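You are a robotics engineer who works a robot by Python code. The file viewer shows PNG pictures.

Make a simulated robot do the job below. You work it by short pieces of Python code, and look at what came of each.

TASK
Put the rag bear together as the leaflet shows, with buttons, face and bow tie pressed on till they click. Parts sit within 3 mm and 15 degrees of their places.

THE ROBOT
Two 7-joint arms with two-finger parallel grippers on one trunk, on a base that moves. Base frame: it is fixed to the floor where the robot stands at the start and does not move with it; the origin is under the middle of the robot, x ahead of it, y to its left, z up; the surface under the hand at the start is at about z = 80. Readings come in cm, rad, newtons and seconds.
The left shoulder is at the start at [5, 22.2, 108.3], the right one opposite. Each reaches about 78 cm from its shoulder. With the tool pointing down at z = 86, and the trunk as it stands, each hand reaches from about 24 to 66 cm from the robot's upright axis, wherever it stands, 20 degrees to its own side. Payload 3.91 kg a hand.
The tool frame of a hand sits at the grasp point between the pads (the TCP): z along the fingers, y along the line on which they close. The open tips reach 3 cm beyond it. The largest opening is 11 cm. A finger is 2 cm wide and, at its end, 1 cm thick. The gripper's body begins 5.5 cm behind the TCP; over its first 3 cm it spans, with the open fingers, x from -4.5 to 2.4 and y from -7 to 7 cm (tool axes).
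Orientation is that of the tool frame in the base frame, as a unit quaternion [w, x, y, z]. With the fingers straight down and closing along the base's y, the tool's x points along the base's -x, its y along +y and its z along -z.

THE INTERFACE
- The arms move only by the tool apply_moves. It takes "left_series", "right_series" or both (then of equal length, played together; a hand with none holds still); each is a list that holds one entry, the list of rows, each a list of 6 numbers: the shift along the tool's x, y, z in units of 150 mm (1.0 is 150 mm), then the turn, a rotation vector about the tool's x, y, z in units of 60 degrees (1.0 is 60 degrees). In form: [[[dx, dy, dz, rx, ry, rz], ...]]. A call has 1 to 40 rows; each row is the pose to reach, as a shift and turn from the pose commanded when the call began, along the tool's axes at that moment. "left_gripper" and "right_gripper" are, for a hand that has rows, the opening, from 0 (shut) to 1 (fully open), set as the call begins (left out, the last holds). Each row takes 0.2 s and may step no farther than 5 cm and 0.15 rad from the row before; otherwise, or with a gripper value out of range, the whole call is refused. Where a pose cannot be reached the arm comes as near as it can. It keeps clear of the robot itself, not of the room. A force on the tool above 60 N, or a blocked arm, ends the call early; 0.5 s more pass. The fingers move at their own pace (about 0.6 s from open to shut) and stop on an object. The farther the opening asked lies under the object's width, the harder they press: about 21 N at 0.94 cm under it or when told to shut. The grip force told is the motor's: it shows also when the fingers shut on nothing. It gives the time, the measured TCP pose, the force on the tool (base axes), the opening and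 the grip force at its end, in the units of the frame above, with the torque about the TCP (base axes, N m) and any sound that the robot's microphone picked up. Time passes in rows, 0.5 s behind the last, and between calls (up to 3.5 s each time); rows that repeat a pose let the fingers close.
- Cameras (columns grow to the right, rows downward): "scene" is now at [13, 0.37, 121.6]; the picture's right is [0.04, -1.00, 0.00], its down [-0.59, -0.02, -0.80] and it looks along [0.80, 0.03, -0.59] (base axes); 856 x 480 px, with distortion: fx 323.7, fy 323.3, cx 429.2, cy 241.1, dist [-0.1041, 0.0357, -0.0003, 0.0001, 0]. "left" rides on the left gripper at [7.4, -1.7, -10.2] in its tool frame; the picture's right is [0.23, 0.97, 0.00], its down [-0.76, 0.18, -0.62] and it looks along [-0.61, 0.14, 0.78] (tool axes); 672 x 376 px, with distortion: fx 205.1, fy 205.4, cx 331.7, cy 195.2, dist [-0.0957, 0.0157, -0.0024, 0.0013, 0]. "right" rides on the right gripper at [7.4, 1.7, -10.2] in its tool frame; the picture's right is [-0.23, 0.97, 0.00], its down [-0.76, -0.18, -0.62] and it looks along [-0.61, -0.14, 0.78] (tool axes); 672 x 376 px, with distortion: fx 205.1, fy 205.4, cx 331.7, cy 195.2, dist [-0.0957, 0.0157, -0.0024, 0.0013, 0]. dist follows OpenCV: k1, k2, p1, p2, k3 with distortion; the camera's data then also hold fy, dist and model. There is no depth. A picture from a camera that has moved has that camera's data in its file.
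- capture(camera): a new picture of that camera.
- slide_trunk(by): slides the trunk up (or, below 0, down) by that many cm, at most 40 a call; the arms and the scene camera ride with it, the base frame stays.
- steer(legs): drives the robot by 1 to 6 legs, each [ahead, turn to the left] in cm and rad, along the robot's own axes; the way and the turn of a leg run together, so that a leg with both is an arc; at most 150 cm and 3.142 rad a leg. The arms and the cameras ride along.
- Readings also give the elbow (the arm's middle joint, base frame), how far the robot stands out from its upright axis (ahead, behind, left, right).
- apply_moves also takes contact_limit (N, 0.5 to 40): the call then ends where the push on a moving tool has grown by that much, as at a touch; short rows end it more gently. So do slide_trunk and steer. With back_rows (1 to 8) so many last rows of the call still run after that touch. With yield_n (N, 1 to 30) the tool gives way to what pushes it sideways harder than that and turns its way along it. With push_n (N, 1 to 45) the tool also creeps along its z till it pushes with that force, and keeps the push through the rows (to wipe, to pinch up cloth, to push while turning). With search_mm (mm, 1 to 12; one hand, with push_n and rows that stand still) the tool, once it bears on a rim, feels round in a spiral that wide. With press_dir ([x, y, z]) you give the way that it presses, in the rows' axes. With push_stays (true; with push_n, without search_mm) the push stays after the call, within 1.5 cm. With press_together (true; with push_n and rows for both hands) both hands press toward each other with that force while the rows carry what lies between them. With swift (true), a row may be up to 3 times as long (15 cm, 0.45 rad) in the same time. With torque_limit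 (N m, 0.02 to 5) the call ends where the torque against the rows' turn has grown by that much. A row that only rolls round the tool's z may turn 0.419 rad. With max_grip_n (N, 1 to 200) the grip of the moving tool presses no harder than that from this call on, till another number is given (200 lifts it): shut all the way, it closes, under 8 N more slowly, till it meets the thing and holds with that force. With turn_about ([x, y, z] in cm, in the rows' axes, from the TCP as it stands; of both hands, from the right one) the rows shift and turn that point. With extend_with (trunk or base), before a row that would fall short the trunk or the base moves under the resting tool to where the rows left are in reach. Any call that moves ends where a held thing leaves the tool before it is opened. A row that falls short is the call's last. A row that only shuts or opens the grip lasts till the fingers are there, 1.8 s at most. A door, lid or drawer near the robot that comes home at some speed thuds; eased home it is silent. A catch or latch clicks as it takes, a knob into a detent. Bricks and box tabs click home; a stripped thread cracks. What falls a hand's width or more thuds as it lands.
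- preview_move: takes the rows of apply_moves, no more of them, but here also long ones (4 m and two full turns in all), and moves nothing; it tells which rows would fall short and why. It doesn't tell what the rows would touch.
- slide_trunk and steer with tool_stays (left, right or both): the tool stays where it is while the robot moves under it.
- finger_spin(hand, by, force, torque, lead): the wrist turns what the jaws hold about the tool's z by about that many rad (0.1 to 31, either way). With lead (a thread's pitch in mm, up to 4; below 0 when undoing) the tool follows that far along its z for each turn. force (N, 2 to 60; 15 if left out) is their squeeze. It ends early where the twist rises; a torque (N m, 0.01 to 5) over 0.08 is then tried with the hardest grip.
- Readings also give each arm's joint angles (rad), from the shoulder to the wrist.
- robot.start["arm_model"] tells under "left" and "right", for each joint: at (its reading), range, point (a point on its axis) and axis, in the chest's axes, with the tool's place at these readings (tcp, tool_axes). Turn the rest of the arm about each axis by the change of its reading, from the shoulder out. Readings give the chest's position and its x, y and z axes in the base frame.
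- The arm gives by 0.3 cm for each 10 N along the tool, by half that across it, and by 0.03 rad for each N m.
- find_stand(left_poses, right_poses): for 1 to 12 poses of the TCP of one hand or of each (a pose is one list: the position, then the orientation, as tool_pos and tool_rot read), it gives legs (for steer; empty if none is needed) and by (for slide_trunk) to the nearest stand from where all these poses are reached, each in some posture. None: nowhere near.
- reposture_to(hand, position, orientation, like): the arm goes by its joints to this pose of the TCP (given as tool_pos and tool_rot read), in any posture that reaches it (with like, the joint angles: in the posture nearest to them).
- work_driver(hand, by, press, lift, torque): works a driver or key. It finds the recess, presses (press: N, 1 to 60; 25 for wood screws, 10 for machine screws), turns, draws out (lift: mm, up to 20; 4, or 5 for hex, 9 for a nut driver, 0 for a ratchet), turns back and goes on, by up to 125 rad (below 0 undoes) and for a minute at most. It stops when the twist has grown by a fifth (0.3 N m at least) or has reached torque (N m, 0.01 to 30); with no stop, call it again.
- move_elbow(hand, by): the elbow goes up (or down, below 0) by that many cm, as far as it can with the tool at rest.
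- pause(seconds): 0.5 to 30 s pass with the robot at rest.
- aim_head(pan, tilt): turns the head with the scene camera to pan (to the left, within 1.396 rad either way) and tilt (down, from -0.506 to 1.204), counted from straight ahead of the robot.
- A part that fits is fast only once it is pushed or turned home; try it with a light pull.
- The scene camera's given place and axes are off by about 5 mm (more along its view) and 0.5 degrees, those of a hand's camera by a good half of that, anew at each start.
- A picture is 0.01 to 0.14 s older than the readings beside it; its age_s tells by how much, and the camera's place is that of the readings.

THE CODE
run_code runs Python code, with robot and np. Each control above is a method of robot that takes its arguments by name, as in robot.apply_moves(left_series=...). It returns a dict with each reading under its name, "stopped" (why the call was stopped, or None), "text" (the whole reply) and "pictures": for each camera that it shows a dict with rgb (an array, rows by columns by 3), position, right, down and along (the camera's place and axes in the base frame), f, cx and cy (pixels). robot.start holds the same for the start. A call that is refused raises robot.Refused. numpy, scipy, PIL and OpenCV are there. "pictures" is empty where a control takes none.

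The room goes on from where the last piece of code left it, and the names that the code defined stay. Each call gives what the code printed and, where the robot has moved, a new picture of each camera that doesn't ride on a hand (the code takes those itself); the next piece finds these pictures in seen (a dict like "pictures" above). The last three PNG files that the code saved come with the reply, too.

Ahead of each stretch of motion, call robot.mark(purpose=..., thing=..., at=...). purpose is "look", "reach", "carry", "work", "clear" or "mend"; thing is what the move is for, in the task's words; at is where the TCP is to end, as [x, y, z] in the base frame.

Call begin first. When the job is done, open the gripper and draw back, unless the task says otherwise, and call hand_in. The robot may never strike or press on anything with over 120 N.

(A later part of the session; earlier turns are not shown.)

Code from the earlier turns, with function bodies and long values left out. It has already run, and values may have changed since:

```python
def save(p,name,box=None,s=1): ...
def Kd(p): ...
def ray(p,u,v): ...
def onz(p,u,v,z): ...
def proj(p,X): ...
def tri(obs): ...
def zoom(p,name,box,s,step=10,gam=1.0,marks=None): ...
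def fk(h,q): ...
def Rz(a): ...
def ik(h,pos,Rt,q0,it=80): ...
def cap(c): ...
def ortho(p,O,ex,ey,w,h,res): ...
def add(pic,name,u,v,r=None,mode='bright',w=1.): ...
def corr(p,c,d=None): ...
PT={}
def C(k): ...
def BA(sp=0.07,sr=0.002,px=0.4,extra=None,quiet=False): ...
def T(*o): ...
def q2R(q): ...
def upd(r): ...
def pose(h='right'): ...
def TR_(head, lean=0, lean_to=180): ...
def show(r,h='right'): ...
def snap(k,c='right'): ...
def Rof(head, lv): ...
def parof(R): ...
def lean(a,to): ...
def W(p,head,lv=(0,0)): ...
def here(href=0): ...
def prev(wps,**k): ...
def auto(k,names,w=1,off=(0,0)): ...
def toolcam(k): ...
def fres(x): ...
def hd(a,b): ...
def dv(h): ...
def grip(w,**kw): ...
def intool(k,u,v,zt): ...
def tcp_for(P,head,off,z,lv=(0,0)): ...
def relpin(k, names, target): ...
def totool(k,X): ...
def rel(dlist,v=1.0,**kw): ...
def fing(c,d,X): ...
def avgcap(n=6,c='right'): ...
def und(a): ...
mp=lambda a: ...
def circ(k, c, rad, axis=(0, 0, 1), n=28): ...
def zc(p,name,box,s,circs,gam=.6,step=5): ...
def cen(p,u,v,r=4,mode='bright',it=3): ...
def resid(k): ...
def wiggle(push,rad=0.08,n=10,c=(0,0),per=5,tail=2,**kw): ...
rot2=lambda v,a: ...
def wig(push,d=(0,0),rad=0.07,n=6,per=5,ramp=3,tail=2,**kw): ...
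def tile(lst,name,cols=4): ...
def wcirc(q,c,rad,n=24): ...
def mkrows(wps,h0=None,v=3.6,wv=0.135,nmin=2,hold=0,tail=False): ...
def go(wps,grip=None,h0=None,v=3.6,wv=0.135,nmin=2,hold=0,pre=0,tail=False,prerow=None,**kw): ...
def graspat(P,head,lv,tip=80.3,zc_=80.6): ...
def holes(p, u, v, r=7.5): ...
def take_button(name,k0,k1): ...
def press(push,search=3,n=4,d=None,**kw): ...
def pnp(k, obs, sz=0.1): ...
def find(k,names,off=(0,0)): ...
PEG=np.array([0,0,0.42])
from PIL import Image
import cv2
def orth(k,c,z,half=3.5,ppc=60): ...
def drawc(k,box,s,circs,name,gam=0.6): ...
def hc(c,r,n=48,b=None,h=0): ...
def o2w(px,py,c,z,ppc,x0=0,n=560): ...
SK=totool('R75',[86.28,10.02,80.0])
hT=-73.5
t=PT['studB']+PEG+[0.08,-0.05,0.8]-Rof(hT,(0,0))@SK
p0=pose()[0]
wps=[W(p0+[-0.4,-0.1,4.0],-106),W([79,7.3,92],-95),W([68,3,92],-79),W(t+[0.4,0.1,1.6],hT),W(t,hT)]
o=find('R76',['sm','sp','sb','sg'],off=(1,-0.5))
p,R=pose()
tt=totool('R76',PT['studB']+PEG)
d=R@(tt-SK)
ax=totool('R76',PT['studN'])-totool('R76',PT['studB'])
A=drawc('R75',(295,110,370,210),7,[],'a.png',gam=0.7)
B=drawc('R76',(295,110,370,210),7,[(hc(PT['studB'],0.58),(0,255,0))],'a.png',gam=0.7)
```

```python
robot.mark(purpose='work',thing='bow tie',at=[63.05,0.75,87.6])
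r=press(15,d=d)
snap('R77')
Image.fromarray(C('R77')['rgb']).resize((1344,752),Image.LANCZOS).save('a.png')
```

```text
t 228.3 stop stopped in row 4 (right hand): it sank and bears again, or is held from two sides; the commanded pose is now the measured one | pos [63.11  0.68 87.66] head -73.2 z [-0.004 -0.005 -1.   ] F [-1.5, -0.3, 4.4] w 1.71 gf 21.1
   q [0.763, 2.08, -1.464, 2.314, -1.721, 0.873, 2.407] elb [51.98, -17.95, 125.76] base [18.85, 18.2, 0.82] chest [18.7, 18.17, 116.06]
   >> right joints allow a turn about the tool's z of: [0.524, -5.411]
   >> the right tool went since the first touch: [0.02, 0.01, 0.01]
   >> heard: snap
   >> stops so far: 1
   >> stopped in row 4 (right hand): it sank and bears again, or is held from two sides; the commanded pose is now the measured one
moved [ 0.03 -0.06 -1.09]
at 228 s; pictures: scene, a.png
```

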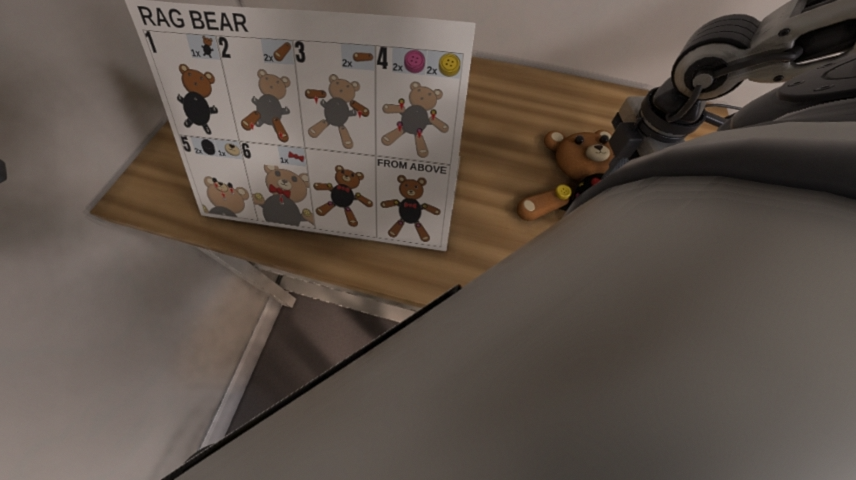

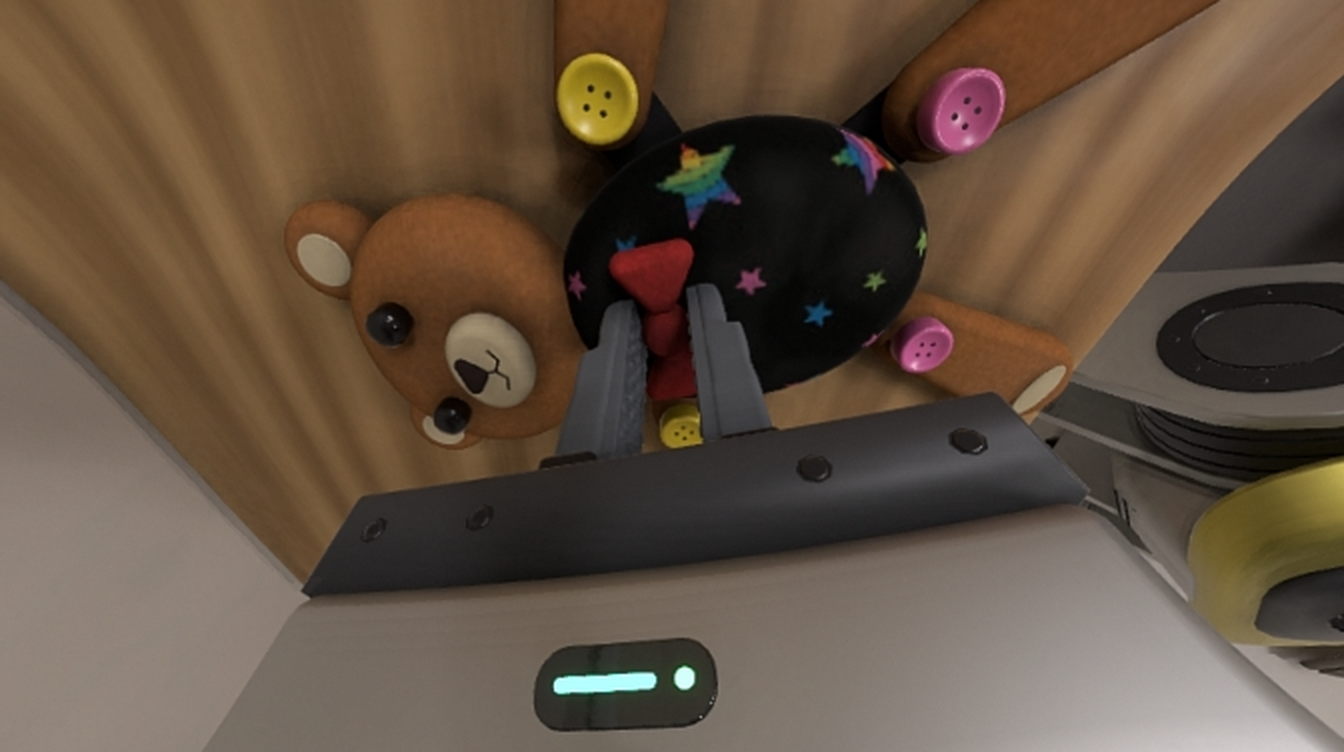

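```python
p0=pose()[0]
e=np.array([63.0,-7.0,104.0])
wps=[W(p0+[0,0,3.5],-73.2),W([63.1,-2,97],-73.5),W(e,-74)]
prev(wps,tail=True)
robot.mark(purpose='clear',thing='bow tie',at=[float(x) for x in e])
r=go(wps,grip=4.6,pre=2,tail=True)
snap('R78')
Image.fromarray(C('R78')['rgb']).resize((1344,752),Image.LANCZOS).save('a.png')
```

```text
10 rows: every row is in reach
t 231.7 stop None | pos [ 62.89  -7.01 103.91] head -74.2 z [ 0.001  0.004 -1.   ] F [-0.3, 0.2, -0.5] w 4.62 gf 0.1
   q [1.15, 2.517, -1.216, 2.244, -1.243, 1.435, 1.88] elb [37.94, -21.38, 126.16] base [18.86, 18.2, 0.82] chest [18.75, 18.16, 116.1]
   >> right joints allow a turn about the tool's z of: [1.047, -4.887]
   >> stops so far: 1
   off aim [-0.11 -0.01 -0.09]
at 232 s; pictures: scene, a.png
```

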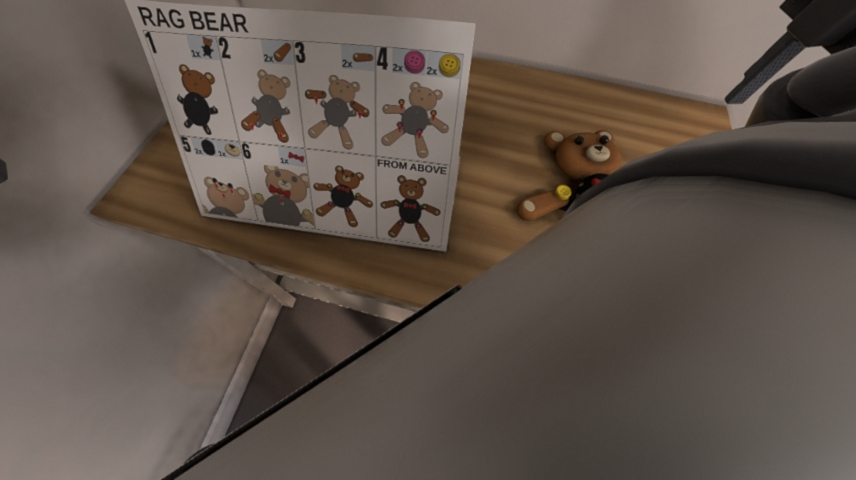

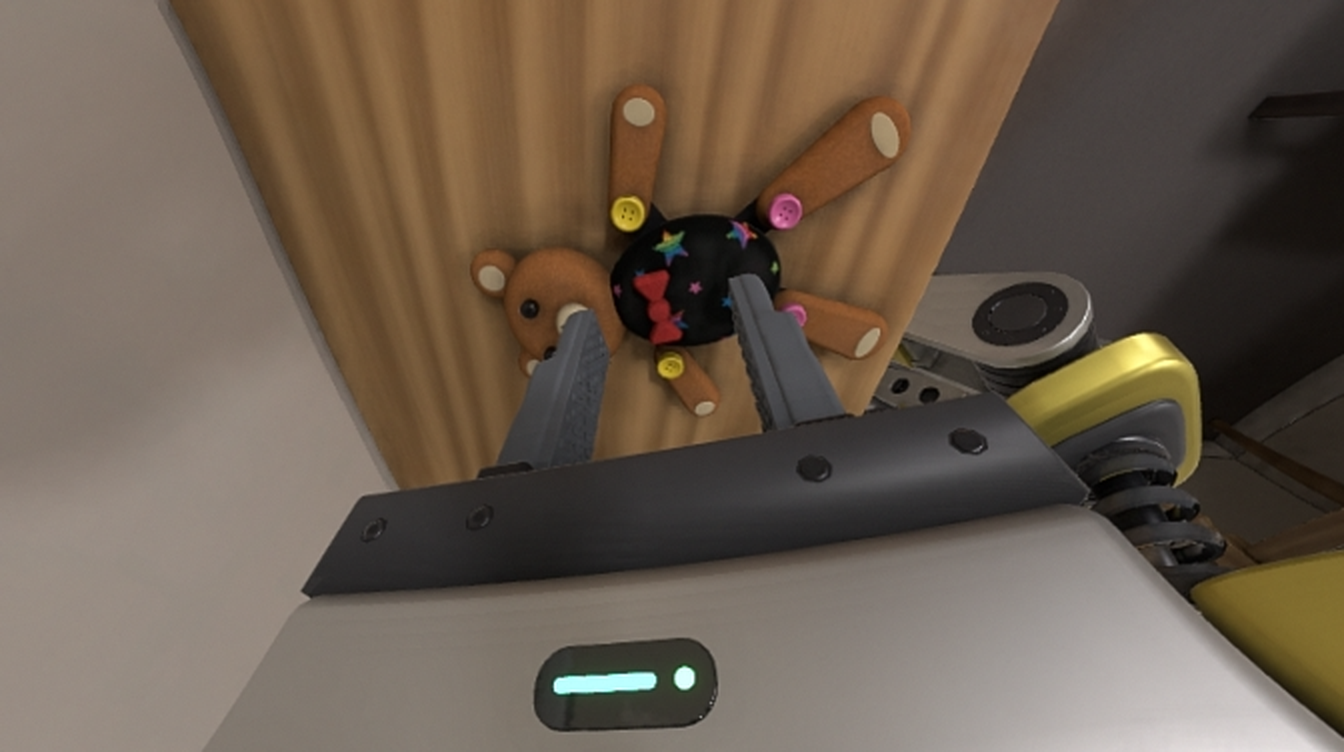

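```python
def orthb(k,c,z,h,w_,h_,ppc):
    q=C(k); e1=np.array([np.cos(np.radians(h)),np.sin(np.radians(h))]); e2=np.array([e1[1],-e1[0]])
    a=(np.arange(int(h_*ppc))-h_*ppc/2+0.5)/ppc; b=(np.arange(int(w_*ppc))-w_*ppc/2+0.5)/ppc
    XY=np.array(c)[None,None,:]-a[:,None,None]*e1+b[None,:,None]*e2
    P=np.concatenate([XY,np.full(XY.shape[:2]+(1,),z)],-1)
    uv=np.asarray(proj(q,P.reshape(-1,3))).reshape(P.shape[0],P.shape[1],2).astype(np.float32)
    im=cv2.remap(q['rgb'],uv[...,0],uv[...,1],cv2.INTER_CUBIC)
    return (255*(im/255.)**0.8).astype(np.uint8)
A=orthb('R78',(59.5,-0.1),82.3,15.6,36,42,18)
# leaflet panel from the scene camera, rectified by its corners
ims=[robot.capture(camera='scene')['pictures']['scene'] for _ in range(4)]
S=np.mean([i['rgb'].astype(float) for i in ims],0).astype(np.uint8); sc=ims[0]
Image.fromarray(cv2.resize(S[140:265,355:470],None,fx=7,fy=7,interpolation=cv2.INTER_CUBIC)).save('b.png')
Image.fromarray(A).save('a.png')
```

```text
at 232 s; pictures: b.png, a.png
```

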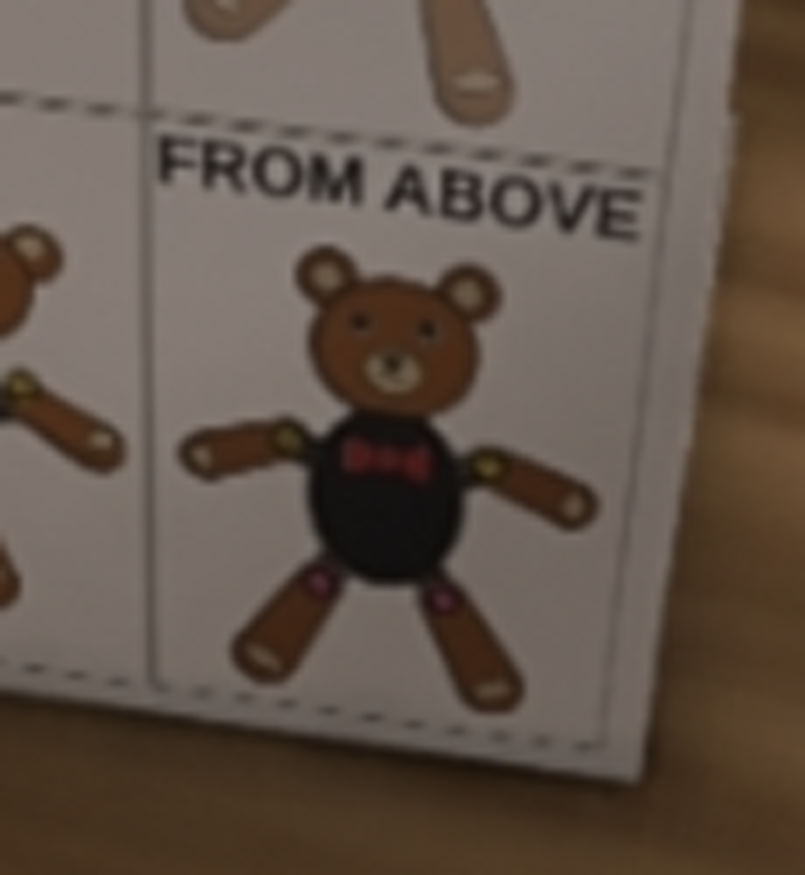

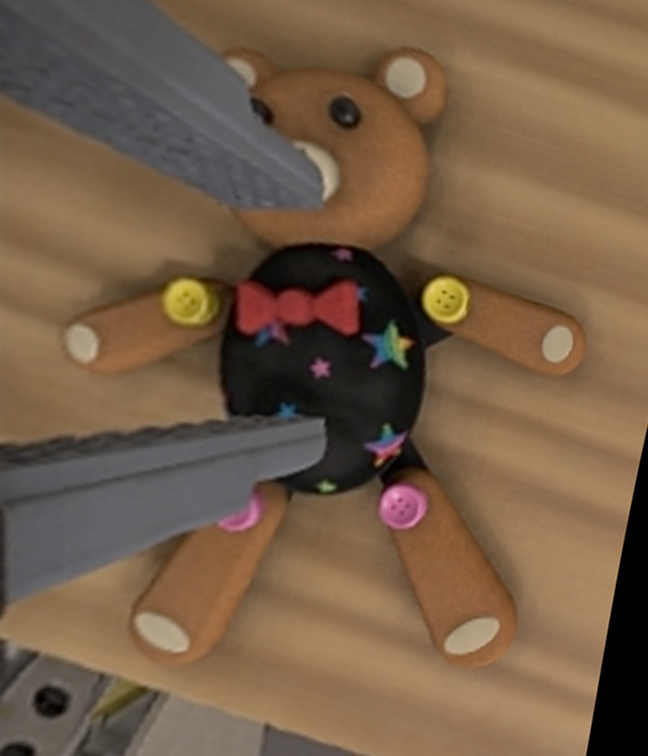

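Request:
hand_in()

```text
Handed in.
```

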